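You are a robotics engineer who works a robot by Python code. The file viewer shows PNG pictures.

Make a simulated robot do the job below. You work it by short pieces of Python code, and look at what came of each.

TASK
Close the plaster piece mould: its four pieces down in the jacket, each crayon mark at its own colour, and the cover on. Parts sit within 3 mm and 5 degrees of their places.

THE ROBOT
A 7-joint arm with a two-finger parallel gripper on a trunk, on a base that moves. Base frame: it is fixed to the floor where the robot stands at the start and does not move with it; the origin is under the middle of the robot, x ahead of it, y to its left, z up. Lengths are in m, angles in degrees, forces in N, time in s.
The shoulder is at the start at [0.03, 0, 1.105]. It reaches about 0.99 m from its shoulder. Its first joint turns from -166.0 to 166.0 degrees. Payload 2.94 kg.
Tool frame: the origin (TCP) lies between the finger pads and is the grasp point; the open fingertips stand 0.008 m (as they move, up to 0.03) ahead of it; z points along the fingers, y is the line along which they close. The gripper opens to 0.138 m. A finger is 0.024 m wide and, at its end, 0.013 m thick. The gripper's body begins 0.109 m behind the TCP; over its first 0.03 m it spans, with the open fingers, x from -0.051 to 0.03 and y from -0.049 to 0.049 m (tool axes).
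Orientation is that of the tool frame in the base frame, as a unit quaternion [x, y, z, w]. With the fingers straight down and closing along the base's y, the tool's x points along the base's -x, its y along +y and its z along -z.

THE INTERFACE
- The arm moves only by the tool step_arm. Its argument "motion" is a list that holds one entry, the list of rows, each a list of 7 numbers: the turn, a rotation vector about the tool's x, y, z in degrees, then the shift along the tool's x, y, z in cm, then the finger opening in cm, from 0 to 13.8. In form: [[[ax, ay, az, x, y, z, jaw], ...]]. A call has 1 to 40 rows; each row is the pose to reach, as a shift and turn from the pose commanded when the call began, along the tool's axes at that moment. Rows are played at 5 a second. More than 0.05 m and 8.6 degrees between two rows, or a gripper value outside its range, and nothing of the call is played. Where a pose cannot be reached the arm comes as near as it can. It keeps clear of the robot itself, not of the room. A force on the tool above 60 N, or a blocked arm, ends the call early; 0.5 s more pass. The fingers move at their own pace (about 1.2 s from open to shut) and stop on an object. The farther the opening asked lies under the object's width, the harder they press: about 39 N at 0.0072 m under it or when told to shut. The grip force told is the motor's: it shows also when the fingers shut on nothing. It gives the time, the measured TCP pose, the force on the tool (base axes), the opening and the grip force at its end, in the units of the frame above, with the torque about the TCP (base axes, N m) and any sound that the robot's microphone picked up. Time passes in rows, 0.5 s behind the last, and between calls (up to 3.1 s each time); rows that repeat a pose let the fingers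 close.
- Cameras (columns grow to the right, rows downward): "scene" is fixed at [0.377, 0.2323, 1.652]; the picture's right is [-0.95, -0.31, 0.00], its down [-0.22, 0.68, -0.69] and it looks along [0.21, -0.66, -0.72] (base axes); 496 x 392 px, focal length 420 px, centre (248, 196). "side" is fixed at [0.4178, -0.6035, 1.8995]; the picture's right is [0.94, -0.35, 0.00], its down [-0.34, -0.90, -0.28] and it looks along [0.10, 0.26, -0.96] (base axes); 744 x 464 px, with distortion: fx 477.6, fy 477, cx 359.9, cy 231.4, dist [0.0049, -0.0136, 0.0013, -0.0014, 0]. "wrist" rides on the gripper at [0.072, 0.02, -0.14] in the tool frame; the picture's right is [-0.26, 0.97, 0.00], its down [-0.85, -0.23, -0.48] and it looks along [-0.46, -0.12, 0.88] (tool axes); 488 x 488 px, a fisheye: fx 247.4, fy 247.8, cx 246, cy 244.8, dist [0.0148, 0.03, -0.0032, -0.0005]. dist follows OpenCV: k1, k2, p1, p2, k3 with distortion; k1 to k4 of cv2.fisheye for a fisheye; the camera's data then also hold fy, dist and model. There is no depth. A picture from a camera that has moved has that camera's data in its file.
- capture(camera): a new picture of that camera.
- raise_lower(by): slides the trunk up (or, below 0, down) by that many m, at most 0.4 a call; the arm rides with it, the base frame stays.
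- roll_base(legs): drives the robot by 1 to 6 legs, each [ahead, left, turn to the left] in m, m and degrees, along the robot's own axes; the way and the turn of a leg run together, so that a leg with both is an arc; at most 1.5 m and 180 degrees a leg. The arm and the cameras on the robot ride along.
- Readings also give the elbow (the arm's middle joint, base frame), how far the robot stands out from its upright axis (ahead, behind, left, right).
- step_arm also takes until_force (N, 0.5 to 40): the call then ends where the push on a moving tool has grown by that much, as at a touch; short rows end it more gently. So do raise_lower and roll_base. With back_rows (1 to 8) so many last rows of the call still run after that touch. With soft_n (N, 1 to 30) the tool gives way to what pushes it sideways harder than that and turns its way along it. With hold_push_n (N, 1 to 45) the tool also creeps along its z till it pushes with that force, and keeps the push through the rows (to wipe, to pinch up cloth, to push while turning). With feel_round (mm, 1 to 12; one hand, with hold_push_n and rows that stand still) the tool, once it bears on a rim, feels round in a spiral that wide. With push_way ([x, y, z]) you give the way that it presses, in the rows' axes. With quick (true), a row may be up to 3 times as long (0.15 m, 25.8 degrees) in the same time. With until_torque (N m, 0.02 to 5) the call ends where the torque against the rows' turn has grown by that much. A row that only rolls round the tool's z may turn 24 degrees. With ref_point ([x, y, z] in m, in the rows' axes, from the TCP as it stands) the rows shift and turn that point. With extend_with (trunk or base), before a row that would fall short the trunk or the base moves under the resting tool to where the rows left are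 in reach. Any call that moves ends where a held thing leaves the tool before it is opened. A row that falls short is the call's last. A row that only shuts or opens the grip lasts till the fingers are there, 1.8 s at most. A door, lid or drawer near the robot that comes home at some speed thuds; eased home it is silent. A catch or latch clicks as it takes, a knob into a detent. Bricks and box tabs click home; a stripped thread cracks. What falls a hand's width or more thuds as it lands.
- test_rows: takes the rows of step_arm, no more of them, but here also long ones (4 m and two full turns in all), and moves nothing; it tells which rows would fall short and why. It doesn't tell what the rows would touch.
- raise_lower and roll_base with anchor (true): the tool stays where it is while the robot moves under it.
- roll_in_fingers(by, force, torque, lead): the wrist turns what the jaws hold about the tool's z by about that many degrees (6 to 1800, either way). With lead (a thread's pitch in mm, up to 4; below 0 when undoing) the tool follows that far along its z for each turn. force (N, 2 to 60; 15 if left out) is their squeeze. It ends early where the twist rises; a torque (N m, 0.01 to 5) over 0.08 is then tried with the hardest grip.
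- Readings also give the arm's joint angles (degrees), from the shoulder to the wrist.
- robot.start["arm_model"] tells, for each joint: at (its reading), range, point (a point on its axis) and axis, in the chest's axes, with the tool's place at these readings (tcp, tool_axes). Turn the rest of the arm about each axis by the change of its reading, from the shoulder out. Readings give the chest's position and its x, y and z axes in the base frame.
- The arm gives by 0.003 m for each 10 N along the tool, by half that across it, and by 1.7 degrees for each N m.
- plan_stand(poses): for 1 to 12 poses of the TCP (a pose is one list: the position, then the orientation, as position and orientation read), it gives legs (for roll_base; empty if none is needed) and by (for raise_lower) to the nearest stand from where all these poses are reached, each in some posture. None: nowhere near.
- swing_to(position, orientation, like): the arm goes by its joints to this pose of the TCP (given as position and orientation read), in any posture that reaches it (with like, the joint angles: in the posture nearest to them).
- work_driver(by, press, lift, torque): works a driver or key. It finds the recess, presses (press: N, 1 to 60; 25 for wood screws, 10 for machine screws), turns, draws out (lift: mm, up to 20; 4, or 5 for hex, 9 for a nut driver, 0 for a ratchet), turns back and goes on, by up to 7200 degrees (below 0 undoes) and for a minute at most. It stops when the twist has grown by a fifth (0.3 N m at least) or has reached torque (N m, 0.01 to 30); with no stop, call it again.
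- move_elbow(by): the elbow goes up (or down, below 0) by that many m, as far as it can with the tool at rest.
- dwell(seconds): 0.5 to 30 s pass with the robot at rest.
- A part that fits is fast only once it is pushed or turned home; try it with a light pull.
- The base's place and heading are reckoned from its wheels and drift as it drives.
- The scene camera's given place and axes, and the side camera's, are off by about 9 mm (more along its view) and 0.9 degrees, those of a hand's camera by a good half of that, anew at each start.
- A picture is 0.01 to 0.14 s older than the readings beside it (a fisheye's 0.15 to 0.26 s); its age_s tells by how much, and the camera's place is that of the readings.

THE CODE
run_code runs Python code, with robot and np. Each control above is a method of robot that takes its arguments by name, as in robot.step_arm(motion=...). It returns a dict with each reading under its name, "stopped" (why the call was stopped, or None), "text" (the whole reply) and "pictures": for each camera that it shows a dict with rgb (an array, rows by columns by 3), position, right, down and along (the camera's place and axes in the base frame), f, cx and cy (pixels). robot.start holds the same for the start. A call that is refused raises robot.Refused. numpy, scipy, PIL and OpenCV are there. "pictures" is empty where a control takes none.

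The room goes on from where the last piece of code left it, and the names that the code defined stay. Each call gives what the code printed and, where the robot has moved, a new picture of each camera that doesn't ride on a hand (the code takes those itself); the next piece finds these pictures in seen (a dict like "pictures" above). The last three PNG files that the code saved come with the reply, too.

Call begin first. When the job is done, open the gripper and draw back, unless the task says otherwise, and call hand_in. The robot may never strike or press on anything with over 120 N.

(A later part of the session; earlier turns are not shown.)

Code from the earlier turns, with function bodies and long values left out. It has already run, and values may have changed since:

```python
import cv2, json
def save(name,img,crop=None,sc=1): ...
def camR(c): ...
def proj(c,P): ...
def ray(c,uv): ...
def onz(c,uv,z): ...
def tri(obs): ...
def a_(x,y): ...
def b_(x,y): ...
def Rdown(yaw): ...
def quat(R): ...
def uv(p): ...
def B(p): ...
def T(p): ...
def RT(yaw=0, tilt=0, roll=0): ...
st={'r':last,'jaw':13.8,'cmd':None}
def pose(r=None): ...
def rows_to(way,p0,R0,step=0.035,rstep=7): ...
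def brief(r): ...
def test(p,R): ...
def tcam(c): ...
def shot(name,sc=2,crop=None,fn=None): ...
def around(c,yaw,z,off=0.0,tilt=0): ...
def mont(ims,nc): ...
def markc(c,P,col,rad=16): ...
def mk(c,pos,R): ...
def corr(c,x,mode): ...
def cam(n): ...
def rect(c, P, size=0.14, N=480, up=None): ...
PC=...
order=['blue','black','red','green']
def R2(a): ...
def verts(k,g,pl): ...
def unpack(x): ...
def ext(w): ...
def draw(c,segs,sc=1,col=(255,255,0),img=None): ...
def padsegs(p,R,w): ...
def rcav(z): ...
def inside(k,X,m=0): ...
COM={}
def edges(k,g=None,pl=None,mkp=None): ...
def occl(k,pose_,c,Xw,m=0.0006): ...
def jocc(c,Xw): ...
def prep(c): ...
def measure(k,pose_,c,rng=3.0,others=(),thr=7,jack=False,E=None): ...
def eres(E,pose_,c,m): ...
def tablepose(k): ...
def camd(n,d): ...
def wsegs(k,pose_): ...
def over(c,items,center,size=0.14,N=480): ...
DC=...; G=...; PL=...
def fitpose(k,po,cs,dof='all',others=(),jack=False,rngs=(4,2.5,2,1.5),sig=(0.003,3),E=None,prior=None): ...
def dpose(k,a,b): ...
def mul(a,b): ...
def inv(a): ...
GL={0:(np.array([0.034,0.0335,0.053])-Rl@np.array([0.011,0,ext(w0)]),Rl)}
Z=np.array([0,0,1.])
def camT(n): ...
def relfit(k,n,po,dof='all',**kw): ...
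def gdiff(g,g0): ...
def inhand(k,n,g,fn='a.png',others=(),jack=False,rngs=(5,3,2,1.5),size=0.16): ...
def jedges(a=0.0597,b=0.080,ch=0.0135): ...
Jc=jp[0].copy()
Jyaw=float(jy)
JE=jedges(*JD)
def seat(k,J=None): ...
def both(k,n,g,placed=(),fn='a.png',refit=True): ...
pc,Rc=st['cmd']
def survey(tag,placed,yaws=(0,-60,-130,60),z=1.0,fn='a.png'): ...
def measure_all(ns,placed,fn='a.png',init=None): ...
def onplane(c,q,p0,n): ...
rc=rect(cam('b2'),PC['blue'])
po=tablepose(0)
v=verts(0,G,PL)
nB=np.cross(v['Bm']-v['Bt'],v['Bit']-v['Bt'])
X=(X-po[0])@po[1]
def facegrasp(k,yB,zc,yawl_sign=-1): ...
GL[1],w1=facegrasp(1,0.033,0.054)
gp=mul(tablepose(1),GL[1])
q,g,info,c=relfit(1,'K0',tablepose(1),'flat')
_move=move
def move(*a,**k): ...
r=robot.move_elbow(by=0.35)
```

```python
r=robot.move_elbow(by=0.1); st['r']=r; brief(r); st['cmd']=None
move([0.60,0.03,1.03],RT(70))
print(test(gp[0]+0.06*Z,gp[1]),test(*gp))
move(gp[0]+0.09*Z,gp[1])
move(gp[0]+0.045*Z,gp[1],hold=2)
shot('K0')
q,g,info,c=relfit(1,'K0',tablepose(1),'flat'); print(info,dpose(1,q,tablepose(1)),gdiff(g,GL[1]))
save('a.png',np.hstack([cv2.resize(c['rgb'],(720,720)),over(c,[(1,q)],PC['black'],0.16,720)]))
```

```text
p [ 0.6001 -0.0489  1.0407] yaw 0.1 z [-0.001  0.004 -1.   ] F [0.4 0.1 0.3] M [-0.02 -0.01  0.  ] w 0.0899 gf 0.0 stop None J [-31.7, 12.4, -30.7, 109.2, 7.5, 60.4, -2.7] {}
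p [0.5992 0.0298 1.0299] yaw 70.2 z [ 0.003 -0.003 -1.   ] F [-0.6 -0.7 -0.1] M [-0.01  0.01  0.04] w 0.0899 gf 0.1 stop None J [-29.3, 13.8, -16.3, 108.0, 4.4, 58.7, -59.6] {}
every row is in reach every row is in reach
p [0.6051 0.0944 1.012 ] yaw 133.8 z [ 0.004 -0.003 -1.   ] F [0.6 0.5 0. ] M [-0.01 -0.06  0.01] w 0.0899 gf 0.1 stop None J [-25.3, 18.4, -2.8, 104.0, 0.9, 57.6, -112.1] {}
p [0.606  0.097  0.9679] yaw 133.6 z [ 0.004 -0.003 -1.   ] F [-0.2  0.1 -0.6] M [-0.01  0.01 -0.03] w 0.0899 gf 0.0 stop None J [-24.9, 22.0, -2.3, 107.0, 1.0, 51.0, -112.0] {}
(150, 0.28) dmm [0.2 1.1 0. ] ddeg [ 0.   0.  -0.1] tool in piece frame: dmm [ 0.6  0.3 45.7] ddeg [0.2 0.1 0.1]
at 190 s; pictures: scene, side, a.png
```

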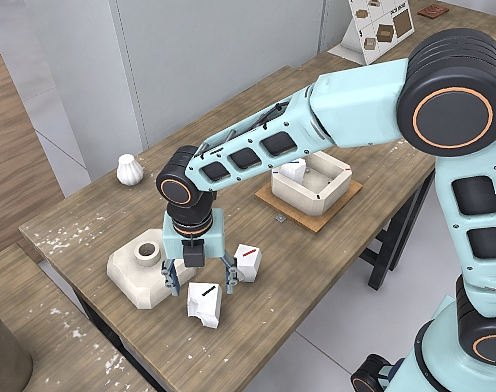

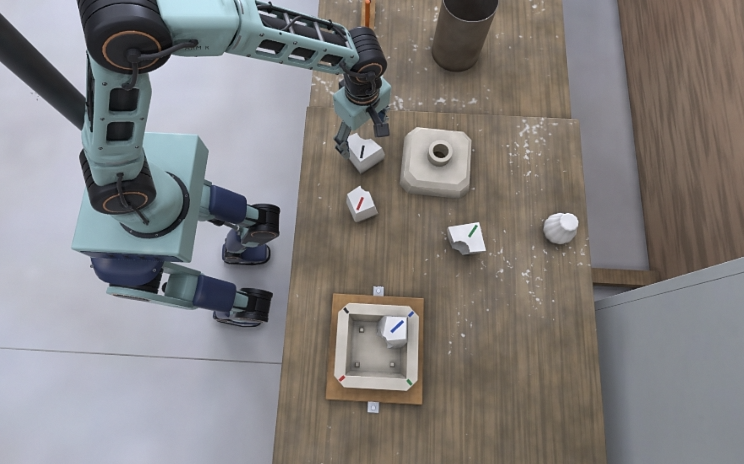

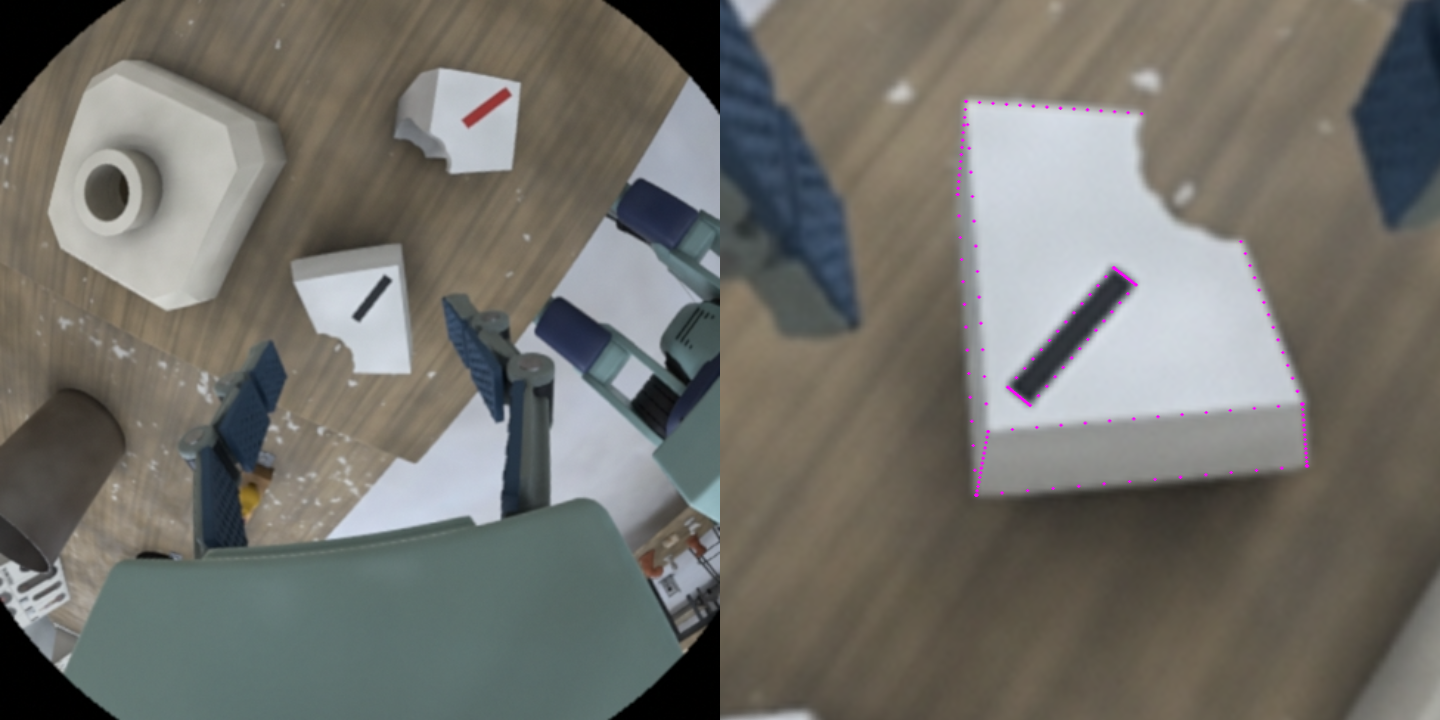

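```python
def pick(k,tag,w,jaw_near,jaw_grip):
    gp=mul(tablepose(k),GL[k])
    move(gp[0],gp[1],step=0.004,until_force=4,hold=2)
    assert st['cmd'] is not None
    move(jaw=jaw_near,hold=2)
    shot(tag+'1')
    q,g,info,c=relfit(k,tag+'1',tablepose(k),'flat'); print(info,dpose(k,q,tablepose(k)),gdiff(g,GL[k]))
    d=GL[k][0]-g[0]; d[2]*=0.5; assert np.linalg.norm(d)<0.004
    pc,Rc=st['cmd']; move(pc+q[1]@d,Rc,hold=2)
    shot(tag+'2'); q,g,info,c=relfit(k,tag+'2',q,'flat'); print(info,dpose(k,q,tablepose(k)),gdiff(g,GL[k]))
    move(jaw=round(w*100+0.4,1)); move(jaw=jaw_grip,hold=3)
    q,g=inhand(k,tag+'3',g,fn=None); print(gdiff(g,GL[k]))
    return q,g
q,g=pick(1,'K',w1,7.4,5.6)
if st['r']['gripper_force']>15:
    pc,Rc=st['cmd']; move(pc+0.008*Z,Rc,step=0.002,hold=3)
    q,g=inhand(1,'K4',g); print(gdiff(g,GL[1]))
```

```text
p [0.6051 0.0962 0.9226] yaw 133.6 z [ 0.004 -0.003 -1.   ] F [1.1 0.4 0. ] M [-0.02 -0.01  0.02] w 0.0899 gf 0.0 stop None J [-25.9, 26.3, -3.6, 109.1, 2.1, 44.6, -113.0] {}
p [0.6051 0.0961 0.9226] yaw 133.6 z [ 0.004 -0.003 -1.   ] F [-0.8 -0.6  0.6] M [ 0.01 -0.02  0.01] w 0.0737 gf 0.1 stop None J [-25.9, 26.3, -3.6, 109.1, 2.1, 44.6, -113.0] {}
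(177, 0.18) dmm [-0.9  0.4  0. ] ddeg [ 0.   0.  -0.1] tool in piece frame: dmm [0.6 0.7 0.4] ddeg [0.2 0.1 0.1]
p [0.6048 0.0967 0.9219] yaw 133.6 z [ 0.004 -0.003 -1.   ] F [-0.1  0.2  0.1] M [ 0.01 -0.04 -0.01] w 0.0737 gf 0.4 stop None J [-26.0, 26.4, -3.5, 109.2, 2.1, 44.4, -112.8] {}
(174, 0.22) dmm [-0.6  0.4  0. ] ddeg [ 0.  0. -0.] tool in piece frame: dmm [ 0.6 -0.2 -0.3] ddeg [0.2 0.1 0.1]
p [0.6055 0.0973 0.9211] yaw 133.6 z [ 0.004 -0.003 -1.   ] F [ 0.5 -0.2 -0.5] M [ 0.03  0.   -0.01] w 0.0666 gf 0.1 stop None J [-26.0, 26.4, -3.5, 109.1, 2.1, 44.5, -112.8] {}
p [0.6054 0.0971 0.9212] yaw 133.6 z [ 0.004 -0.001 -1.   ] F [ 0.8  0.7 -0.8] M [0.02 0.01 0.02] w 0.0624 gf 29.7 stop None J [-26.0, 26.4, -3.5, 109.2, 2.1, 44.4, -112.9] {}
(161, 0.11) moved in hand: dmm [-0.4 -0.5  0.3] ddeg [-0.6  0.1  0.1] piece z axis [0.001 0.008 1.   ] bottom z 0.8397
tool in piece frame: dmm [ 0.4 -0.1 -0.6] ddeg [-0.2  0.5 -0. ]
p [0.6052 0.0979 0.9296] yaw 133.6 z [ 0.004 -0.001 -1.   ] F [-0.2 -0.2 -2.8] M [ 0.04  0.01 -0.02] w 0.0624 gf 29.3 stop None J [-25.9, 25.6, -3.4, 108.7, 2.0, 45.7, -112.8] {}
(164, 0.12) moved in hand: dmm [ 0.1 -0.1  0.1] ddeg [-0.1 -0.1 -0. ] piece z axis [0.   0.01 1.  ] bottom z 0.8481
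tool in piece frame: dmm [ 0.4 -0.1 -0.6] ddeg [-0.3  0.5  0. ]
at 198 s; pictures: scene, side, a.png
```

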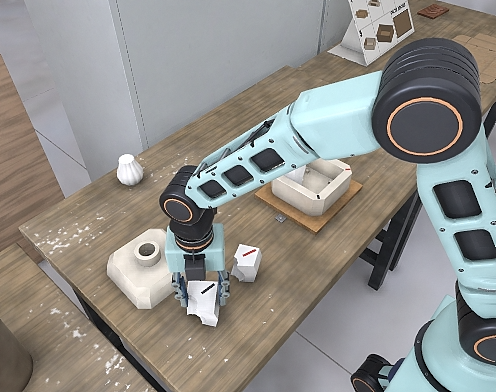

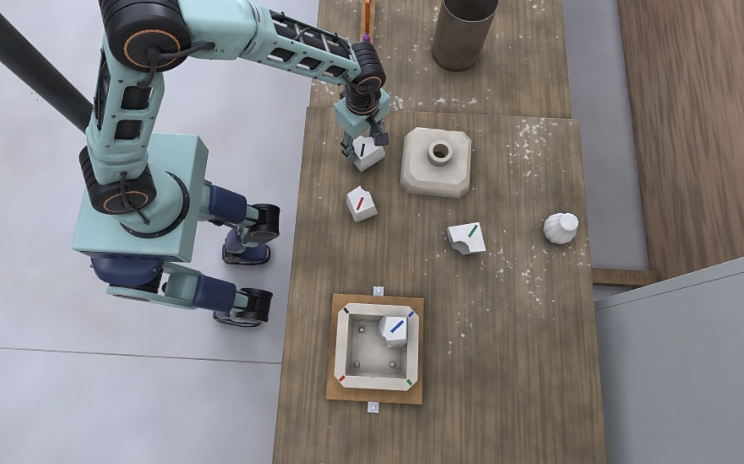

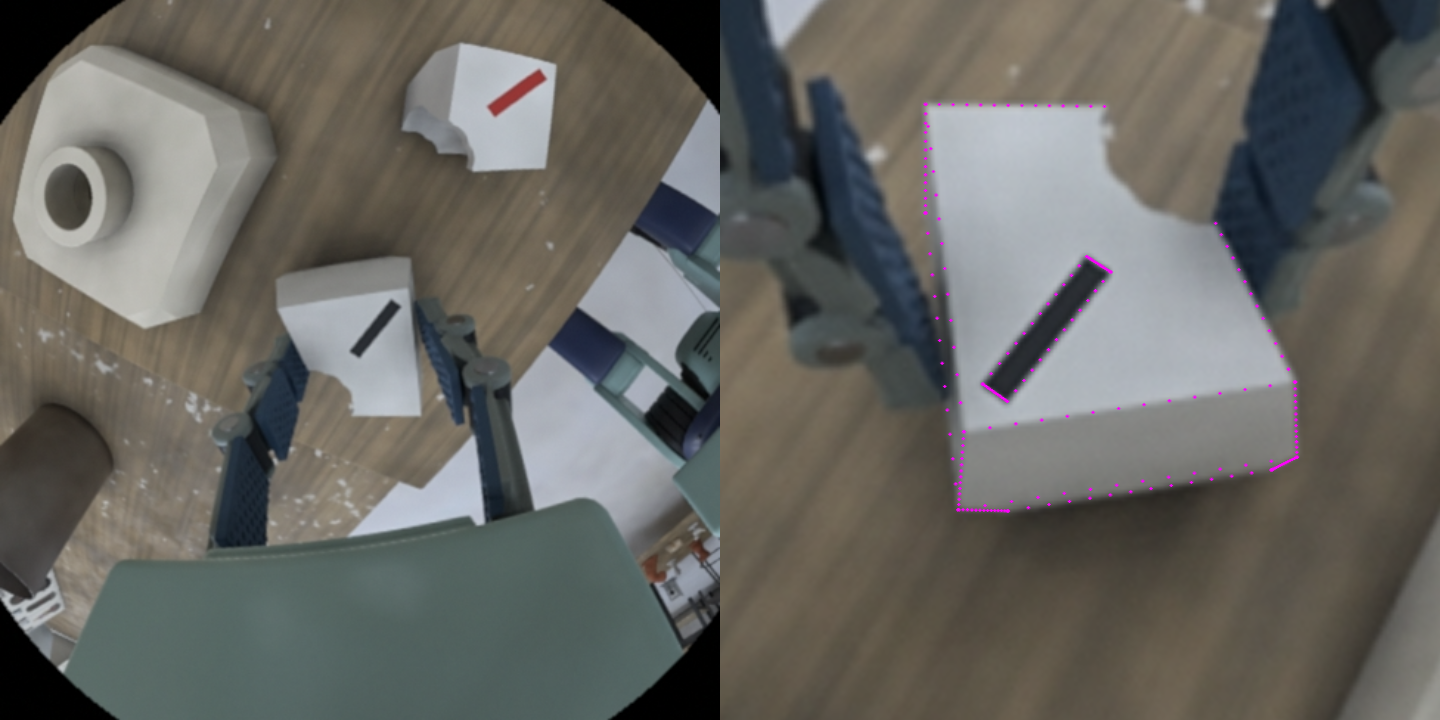

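```python
pc,Rc=st['cmd']
move(pc+0.125*Z,Rc,step=0.015)
sp=mul(seat(1),g); L=seat(1)[1]
move(sp[0]+L@np.array([-0.002,0,0.10]),sp[1],step=0.02,rstep=5,hold=2)
q,g1,err,er=both(1,'K5',g,[0],fn=None)
assert np.linalg.norm(err[:2])<0.005
move(sp[0]+L@np.array([-0.0015,0,0.030]),sp[1],step=0.004,until_force=4,hold=2)
q,g1,err,er=both(1,'K6',g,[0])
```

```text
p [0.604  0.0976 1.056 ] yaw 133.6 z [ 0.004 -0.001 -1.   ] F [ 0.4  1.3 -2.8] M [ 0.04 -0.02  0.01] w 0.0624 gf 30.1 stop None J [-25.3, 15.5, -2.5, 100.4, 0.7, 64.0, -111.6] {}
p [ 0.6316 -0.3157  1.0579] yaw 5.8 z [ 0.012 -0.013 -1.   ] F [ 0.5 -0.2 -2.6] M [0. 0. 0.] w 0.0624 gf 30.7 stop None J [1.2, 25.5, -34.7, 90.2, 15.0, 68.0, -45.0] {}
piece (135, 0.11) in hand dmm [-0.1 -0.2  0. ] ddeg [-0.5  0.1  0.2] | jacket (209, 0.13) dmm [ 0.7 -0.4 -0.2] ddeg [ 0.   0.  -0.1]
  foot minus seat mm [  0.8  -3.5 100.4] deg [-0.7 -0.3  0.6]
p [ 0.6307 -0.315   0.9869] yaw 5.7 z [ 0.008 -0.006 -1.   ] F [ 0.8  0.7 -1.9] M [-0.02 -0.03  0.  ] w 0.0624 gf 29.7 stop None J [1.7, 30.3, -33.8, 95.9, 18.9, 59.1, -47.9] {}
piece (151, 0.14) in hand dmm [-0.   0.1 -0.1] ddeg [0.1 0.2 0.1] | jacket (219, 0.14) dmm [ 0.4 -0.5 -0.9] ddeg [ 0.   0.  -0.2]
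  foot minus seat mm [-0.1 -1.4 29.9] deg [ 0.2 -0.   0.5]
at 210 s; pictures: scene, side, a.png
```

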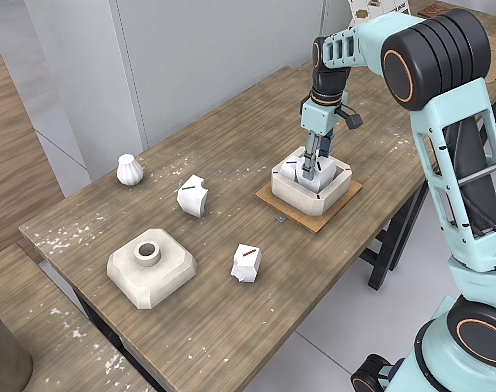

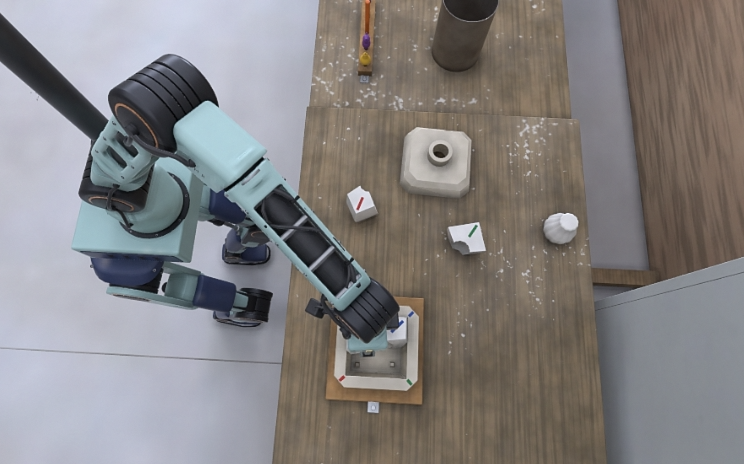

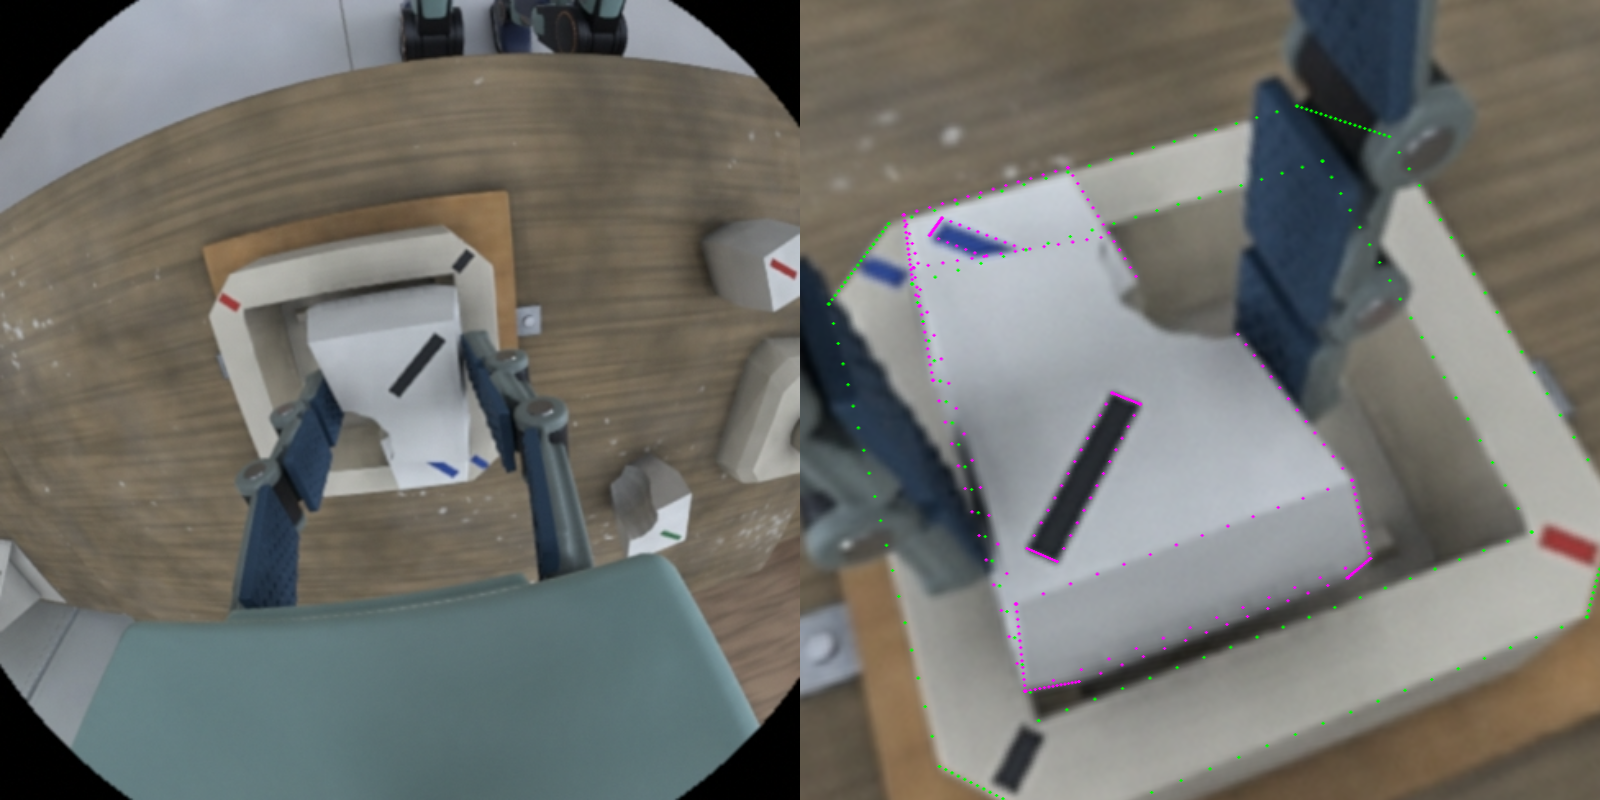

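```python
def finish(k,tag,g,placed,err,er,aim=(0,0)):
    aim=np.array(aim,float)
    pc,Rc=st['cmd']; d=np.r_[(aim-err[:2])*0.8,0.010-err[2]]
    move(pc+d,R2(-er[2]*0.7)@Rc,step=0.002,until_force=4,hold=2)
    q,g1,err,er=both(k,tag+'7',g,placed)
    if st['cmd'] is None: return q,g1,err,er
    pc,Rc=st['cmd']; d=np.r_[(aim-err[:2])*0.7,-0.003]
    move(pc+d,Rc,step=0.001,until_force=4)
    if st['cmd'] is not None:
        pc,Rc=st['cmd']; move(pc-0.012*Z,Rc,step=0.0007,until_force=5)
    return both(k,tag+'8',g1,placed)
q,g1,err,er=finish(1,'K',g,[0],err,er,aim=(0,-0.0002))
```

```text
p [ 0.6324 -0.3141  0.9683] yaw 5.2 z [ 0.004 -0.009 -1.   ] F [ 0.2  0.5 -3. ] M [-0.01 -0.02  0.  ] w 0.0624 gf 29.9 stop None J [2.2, 31.9, -33.0, 96.9, 19.9, 56.6, -48.0] {}
piece (158, 0.23) in hand dmm [-1.   0.2  0.7] ddeg [-0.   1.   0.1] | jacket (227, 0.24) dmm [ 1.7 -1.2  0.7] ddeg [ 0.  0. -0.]
  foot minus seat mm [-1.4  0.  10.6] deg [-0.   1.  -0.2]
p [ 0.6319 -0.3144  0.965 ] yaw 5.2 z [ 0.004 -0.009 -1.   ] F [-1.3 -0.6 -3.3] M [-0.02 -0.01  0.  ] w 0.0624 gf 30.2 stop None J [2.3, 32.2, -32.8, 96.9, 20.0, 56.3, -48.1] {}
p [ 0.6316 -0.3127  0.9571] yaw 5.2 z [ 0.004 -0.007 -1.   ] F [-1.2 -0.1 -1.3] M [ 0.03  0.   -0.01] w 0.0624 gf 30.0 stop stopped in row 18: the force on the tool changed by as much as was asked; the commanded pose now lies on the row's line, as far along as the tool got J [2.7, 32.9, -32.4, 97.2, 20.4, 55.4, -48.3] {}
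   !!  ['time: 217.9', 'position: [0.453, -0.5399, 0.9571]'] err [0.     0.0007 0.0042]
piece (111, 0.14) in hand dmm [-0.8  0.2 -0.7] ddeg [0.3 1.4 0. ] | jacket (243, 0.22) dmm [ 0.1  0.2 -0.2] ddeg [ 0.   0.  -0.2]
  foot minus seat mm [-2.7  0.5 -0.5] deg [0.4 2.4 0. ]
at 218 s; pictures: scene, side, a.png
```

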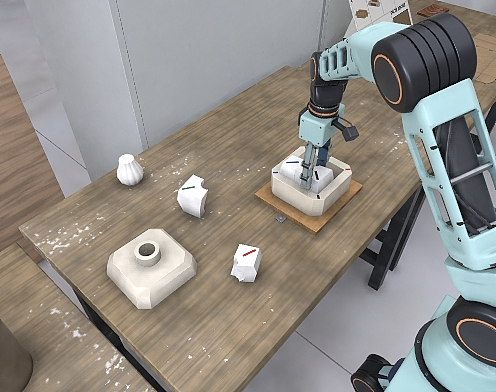

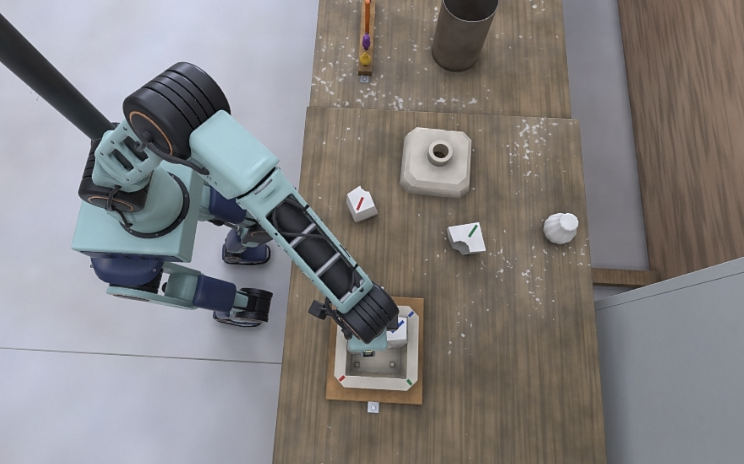

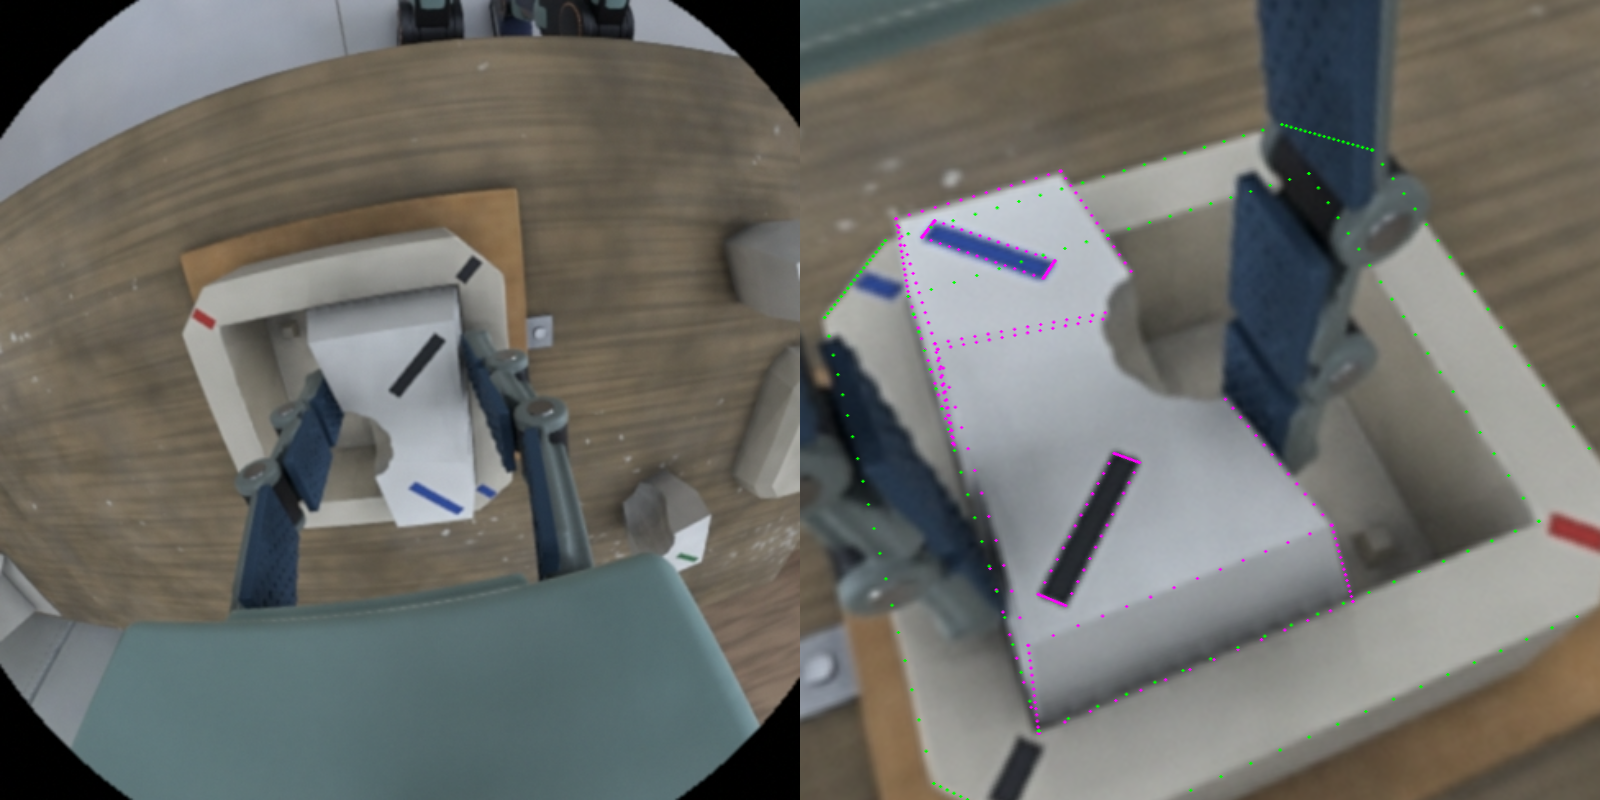

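```python
move(jaw=7.6,hold=3,usecmd=False)
pc,Rc=st['cmd']
move(pc+0.05*Z,Rc,step=0.01)
ns,res=survey('SB',[0,1],yaws=(65,0,-60,-130))
move([0.655,-0.30,1.02],RT(-40))
```

```text
p [ 0.6316 -0.3127  0.9571] yaw 5.2 z [ 0.004 -0.007 -1.   ] F [ 0.2 -0.5  0.6] M [-0.01 -0.01  0.  ] w 0.0762 gf 0.1 stop None J [2.7, 32.9, -32.3, 97.2, 20.4, 55.4, -48.3] {}
p [ 0.6327 -0.3133  1.0047] yaw 5.2 z [ 0.004 -0.007 -1.   ] F [-0.2 -0.4 -0.3] M [-0.    0.01  0.  ] w 0.0762 gf 0.0 stop None J [1.7, 29.1, -33.6, 94.2, 17.6, 61.6, -46.1] {}
blue (306, 0.28) dmm [ 0.5 -0.3 -0.5] ddeg [ 0.1 -1.1  0.4]  local [ 0.5 -0.3 -0.5]
black (400, 0.3) dmm [ 1.  -1.1 -0.5] ddeg [-0.2 -0.2 -0.4]  local [-1.1 -1.  -0.5]
p [ 0.6543 -0.3009  1.02  ] yaw -39.8 z [ 0.005 -0.007 -1.   ] F [ 0.6 -0.5 -0.8] M [-0.    0.01  0.  ] w 0.1104 gf 0.1 stop None J [-6.7, 33.5, -44.4, 89.6, 24.6, 66.8, -3.3] {}
at 233 s; pictures: scene, side, a.png, b.png
```

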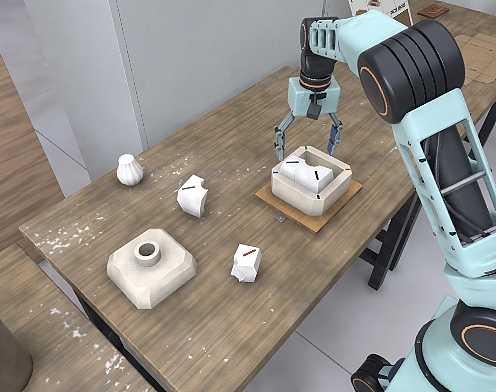

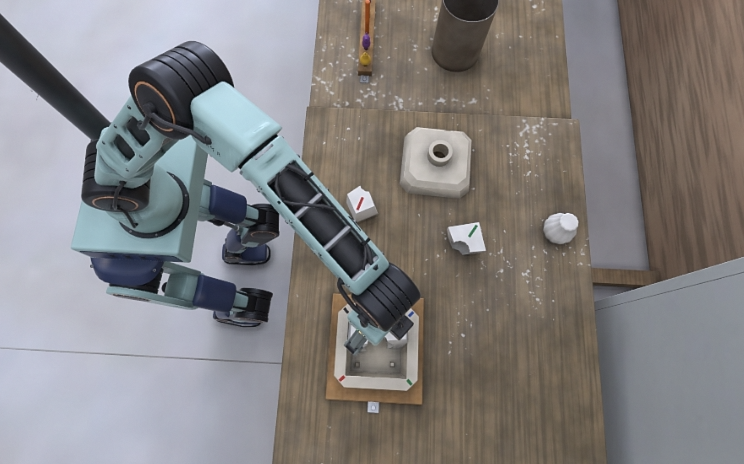

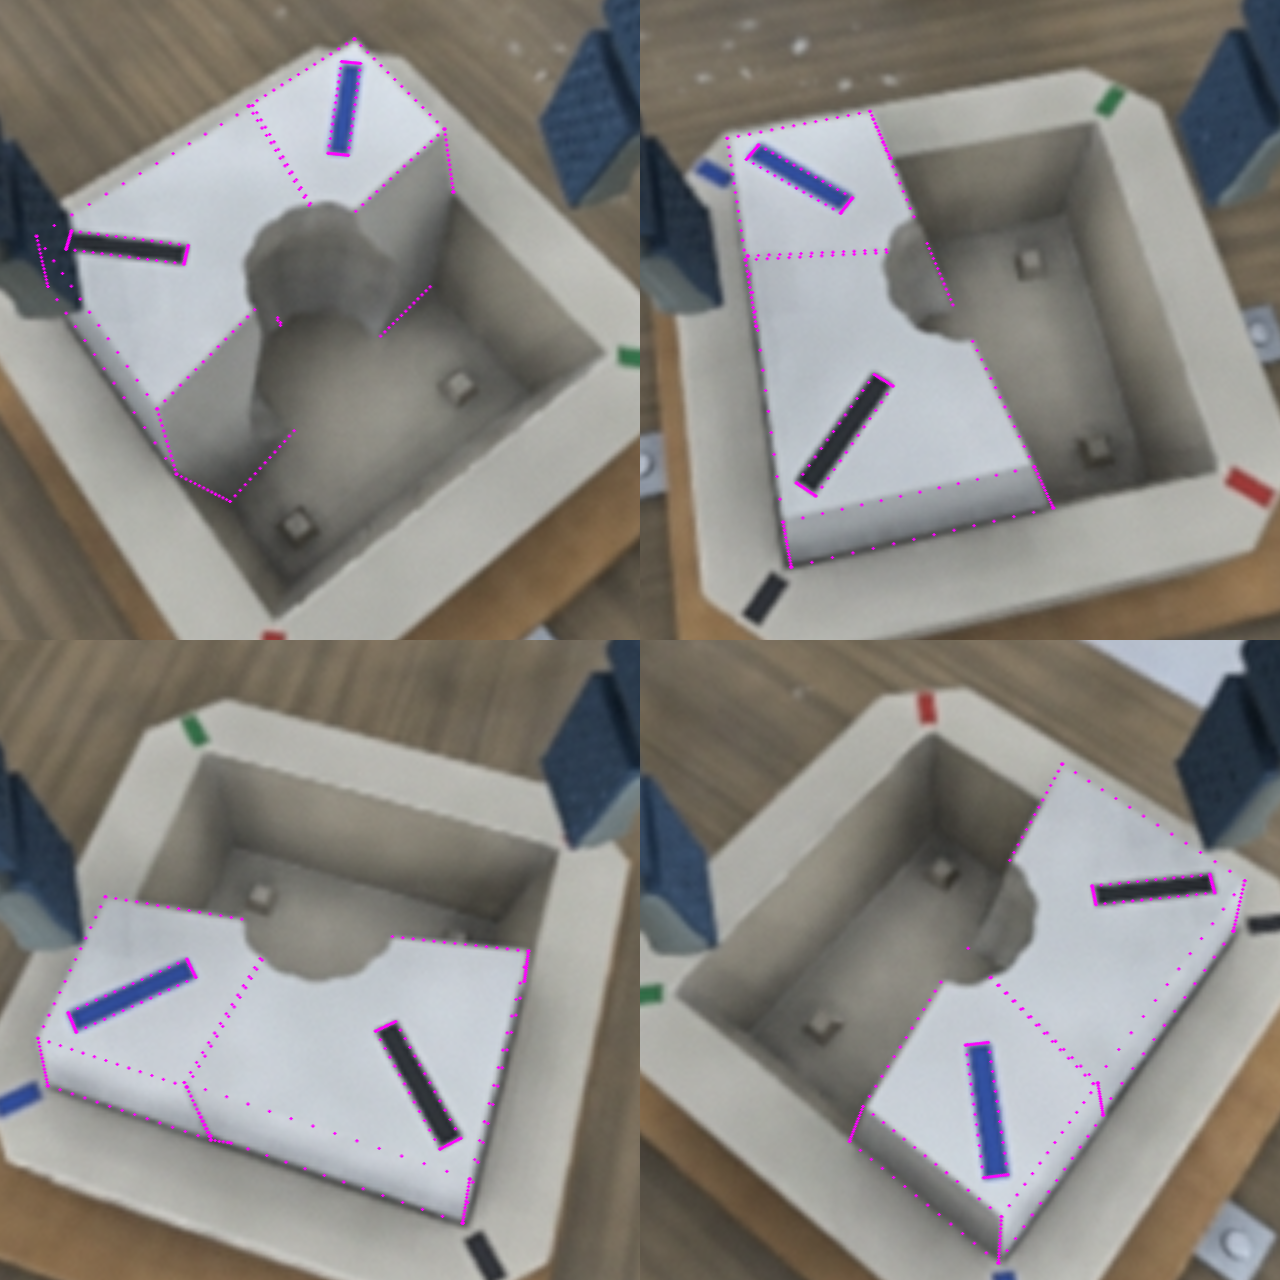

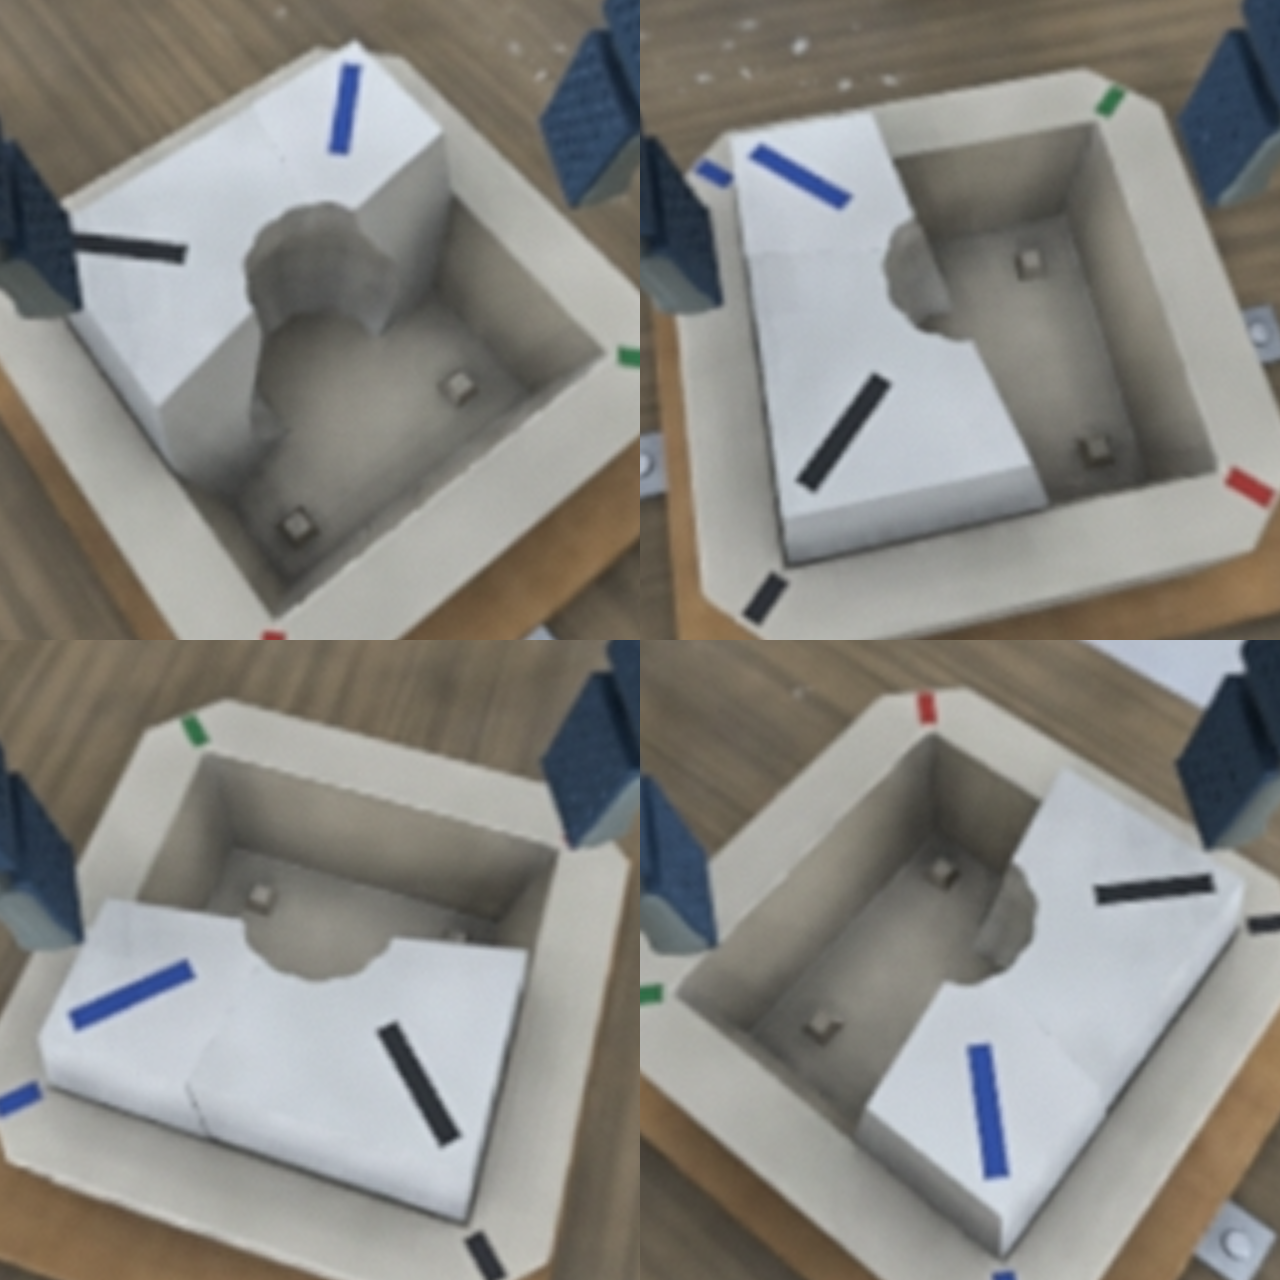

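```python
_measure=measure
def measure(k,pose_,c,rng=3.0,others=(),thr=7,jack=False,E=None):
    m=_measure(k,pose_,c,rng,others,thr,jack,E)
    if jack and k is not None: m=m[~np.isin(m[:,0],(7,8,9,10,11,12,13,14,15))]
    return m
GL[2],w2=facegrasp(2,0.028,0.054); print(GL[2][0],w2)
gp=mul(tablepose(2),GL[2]); print(gp[0])
move([0.63,-0.15,1.03],RT(40),jaw=8.0)
print(test(gp[0]+0.06*Z,gp[1]),test(*gp))
move(gp[0]+0.09*Z,gp[1])
move(gp[0]+0.045*Z,gp[1],hold=2)
shot('R0')
q,g,info,c=relfit(2,'R0',tablepose(2),'flat'); print(info,dpose(2,q,tablepose(2)),gdiff(g,GL[2]))
assert np.linalg.norm((g[0]-GL[2][0])[:2])<0.004
q,g=pick(2,'R',w2,6.6,round(w2*100-0.7,1))
if st['r']['gripper_force']>15:
    pc,Rc=st['cmd']; move(pc+0.008*Z,Rc,step=0.002,hold=3)
    q,g=inhand(2,'R4',g); print(gdiff(g,GL[2]))
```

```text
[0.0323 0.0381 0.0823] 0.05371294839971375
[ 0.6119 -0.0404  0.9227]
p [ 0.6312 -0.1504  1.0307] yaw 40.3 z [ 0.009 -0.004 -1.   ] F [-0.1 -0.6  0.7] M [ 0.04 -0.02  0.02] w 0.0803 gf 0.2 stop None J [-15.2, 17.9, -28.3, 104.0, 9.6, 59.8, -57.4] {}
every row is in reach every row is in reach
p [ 0.6116 -0.0404  1.0132] yaw 114.1 z [ 0.002 -0.007 -1.   ] F [-0.3  0.3 -0.2] M [ 0.03 -0.01  0.03] w 0.0803 gf 0.1 stop None J [-15.4, 14.8, -11.1, 109.4, 3.1, 55.9, -111.8] {}
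p [ 0.6128 -0.0432  0.967 ] yaw 114.0 z [ 0.002 -0.005 -1.   ] F [0.4 0.4 0.4] M [-0.   -0.02 -0.01] w 0.0803 gf 0.0 stop None J [-16.3, 19.0, -12.6, 112.3, 5.1, 49.1, -113.5] {}
(140, 0.14) dmm [-0.1 -0.7  0. ] ddeg [0.  0.  0.1] tool in piece frame: dmm [ 0.1  2.3 44.3] ddeg [ 0.3 -0.  -0. ]
p [ 0.6123 -0.0416  0.9221] yaw 114.0 z [ 0.002 -0.005 -1.   ] F [ 1.  -0.6 -0.4] M [-0.04 -0.04  0.  ] w 0.0803 gf 0.1 stop None J [-15.3, 23.4, -11.3, 114.7, 6.3, 42.3, -114.4] {}
p [ 0.6123 -0.0415  0.922 ] yaw 114.0 z [ 0.002 -0.005 -1.   ] F [-1.1 -0.7  0. ] M [0.   0.   0.06] w 0.0654 gf 0.0 stop None J [-15.3, 23.4, -11.3, 114.7, 6.3, 42.3, -114.4] {}
(150, 0.11) dmm [0.7 0.6 0. ] ddeg [ 0.   0.  -0.2] tool in piece frame: dmm [ 0.9  1.4 -0.7] ddeg [ 0.3 -0.   0.3]
p [ 0.612  -0.0397  0.9212] yaw 114.0 z [ 0.002 -0.005 -1.   ] F [-0.2 -0.1 -0.1] M [-0.01 -0.03  0.01] w 0.0652 gf 0.0 stop None J [-15.4, 23.5, -11.3, 114.7, 6.3, 42.3, -114.1] {}
(149, 0.11) dmm [0.2 0.6 0. ] ddeg [ 0.   0.  -0.3] tool in piece frame: dmm [ 0.1 -0.2 -1.5] ddeg [ 0.3 -0.   0.4]
p [ 0.612  -0.0397  0.9211] yaw 114.0 z [ 0.002 -0.005 -1.   ] F [ 0.4  0.2 -0.1] M [ 0.01 -0.01 -0.02] w 0.0578 gf 0.1 stop None J [-15.4, 23.5, -11.3, 114.7, 6.3, 42.3, -114.2] {}
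p [ 0.612  -0.0395  0.9212] yaw 114.0 z [ 0.002 -0.005 -1.   ] F [ 0.1 -0.3  0. ] M [-0.01  0.02  0.  ] w 0.0536 gf 29.4 stop None J [-15.5, 23.5, -11.3, 114.7, 6.2, 42.3, -114.1] {}
(140, 0.12) moved in hand: dmm [-0.2  0.1 -0.4] ddeg [-0.2  0.4  0. ] piece z axis [0.007 0.003 1.   ] bottom z 0.8399
tool in piece frame: dmm [ 0.2 -0.  -1.2] ddeg [0.4 0.4 0.3]
p [ 0.6139 -0.0401  0.9305] yaw 114.0 z [ 0.002 -0.005 -1.   ] F [ 0.4 -0.6 -2.7] M [-0.03  0.02 -0.02] w 0.0536 gf 29.7 stop None J [-15.5, 22.7, -11.3, 114.1, 5.9, 43.6, -113.9] {}
(127, 0.08) moved in hand: dmm [ 0.3 -0.   0. ] ddeg [-0.  -0.5 -0.2] piece z axis [-0.002  0.003  1.   ] bottom z 0.8493
tool in piece frame: dmm [ 0.1 -0.1 -1.2] ddeg [ 0.1 -0.   0.5]
at 248 s; pictures: scene, side, a.png
```

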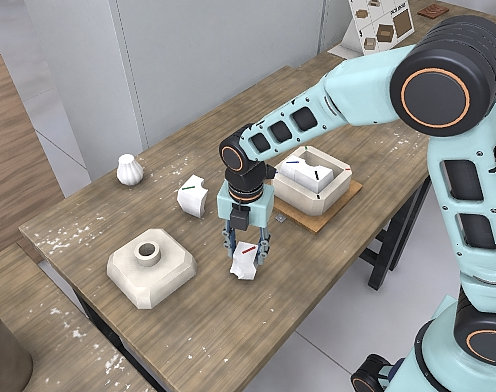

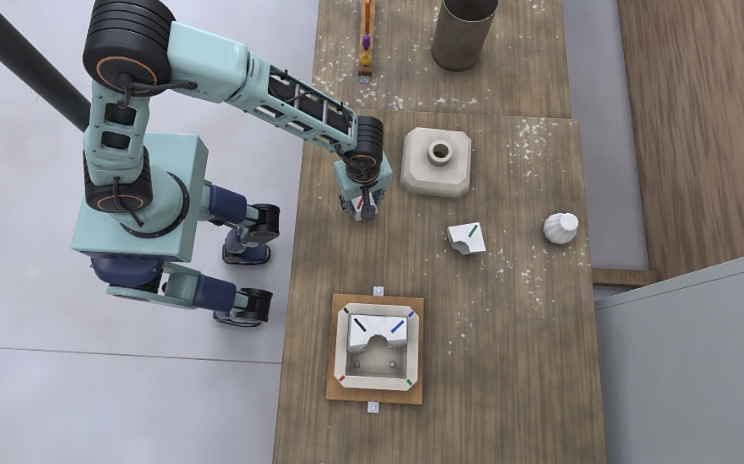

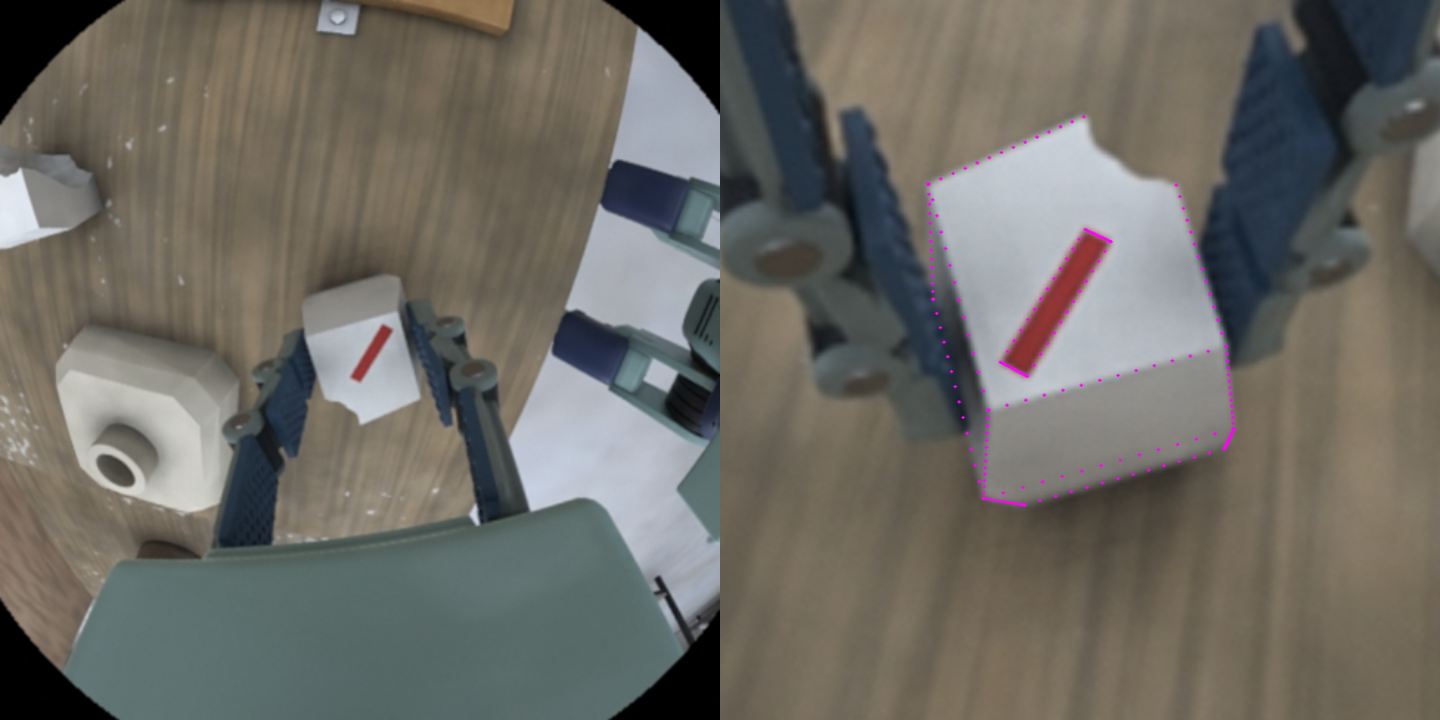

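```python
gR=g
pc,Rc=st['cmd']
move(pc+0.13*Z,Rc,step=0.015)
sp=mul(seat(2),g); L=seat(2)[1]
move(sp[0]+L@np.array([-0.001,0,0.10]),sp[1],step=0.02,rstep=5,hold=2)
q,g1,err,er=both(2,'R5',g,[0,1],fn=None)
assert np.linalg.norm(err[:2])<0.005
move(sp[0]+L@np.array([-0.001,0,0.030]),sp[1],step=0.004,until_force=4,hold=2)
q,g1,err,er=both(2,'R6',g,[0,1],refit=False)
```

```text
p [ 0.6113 -0.0391  1.0605] yaw 114.0 z [ 0.002 -0.005 -1.   ] F [-1.1 -0.  -2. ] M [-0.04 -0.02  0.  ] w 0.0536 gf 29.6 stop None J [-16.0, 11.4, -11.3, 105.3, 2.2, 63.3, -110.7] {}
p [ 0.6221 -0.3801  1.0551] yaw 88.2 z [ 0.007 -0.004 -1.   ] F [ 0.5  0.1 -2.3] M [-0.04 -0.03  0.  ] w 0.0536 gf 29.8 stop None J [14.5, 29.2, -27.5, 83.4, 13.8, 70.5, -132.4] {}
piece (85, 0.12) in hand dmm [-0.4 -0.4  0.6] ddeg [-0.2  0.6  0.2] | jacket (191, 0.09) dmm [ 0.2 -0.4 -0.7] ddeg [ 0.   0.  -0.2]
  foot minus seat mm [-0.9 -1.7 98.6] deg [-0.3  0.2  0.5]
p [ 0.6239 -0.3796  0.9873] yaw 88.2 z [ 0.004 -0.005 -1.   ] F [-0.  -1.7 -2. ] M [ 0.    0.02 -0.02] w 0.0536 gf 29.7 stop None J [15.6, 33.0, -25.3, 89.0, 15.4, 61.3, -133.6] {}
piece None in hand dmm [ 0.  0. -0.] ddeg [0. 0. 0.] | jacket (183, 0.12) dmm [ 0.2 -0.7  0.1] ddeg [ 0.   0.  -0.2]
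  foot minus seat mm [ 1.5 -0.5 29.4] deg [-0.1 -0.3  0.2]
at 259 s; pictures: scene, side, a.png
```

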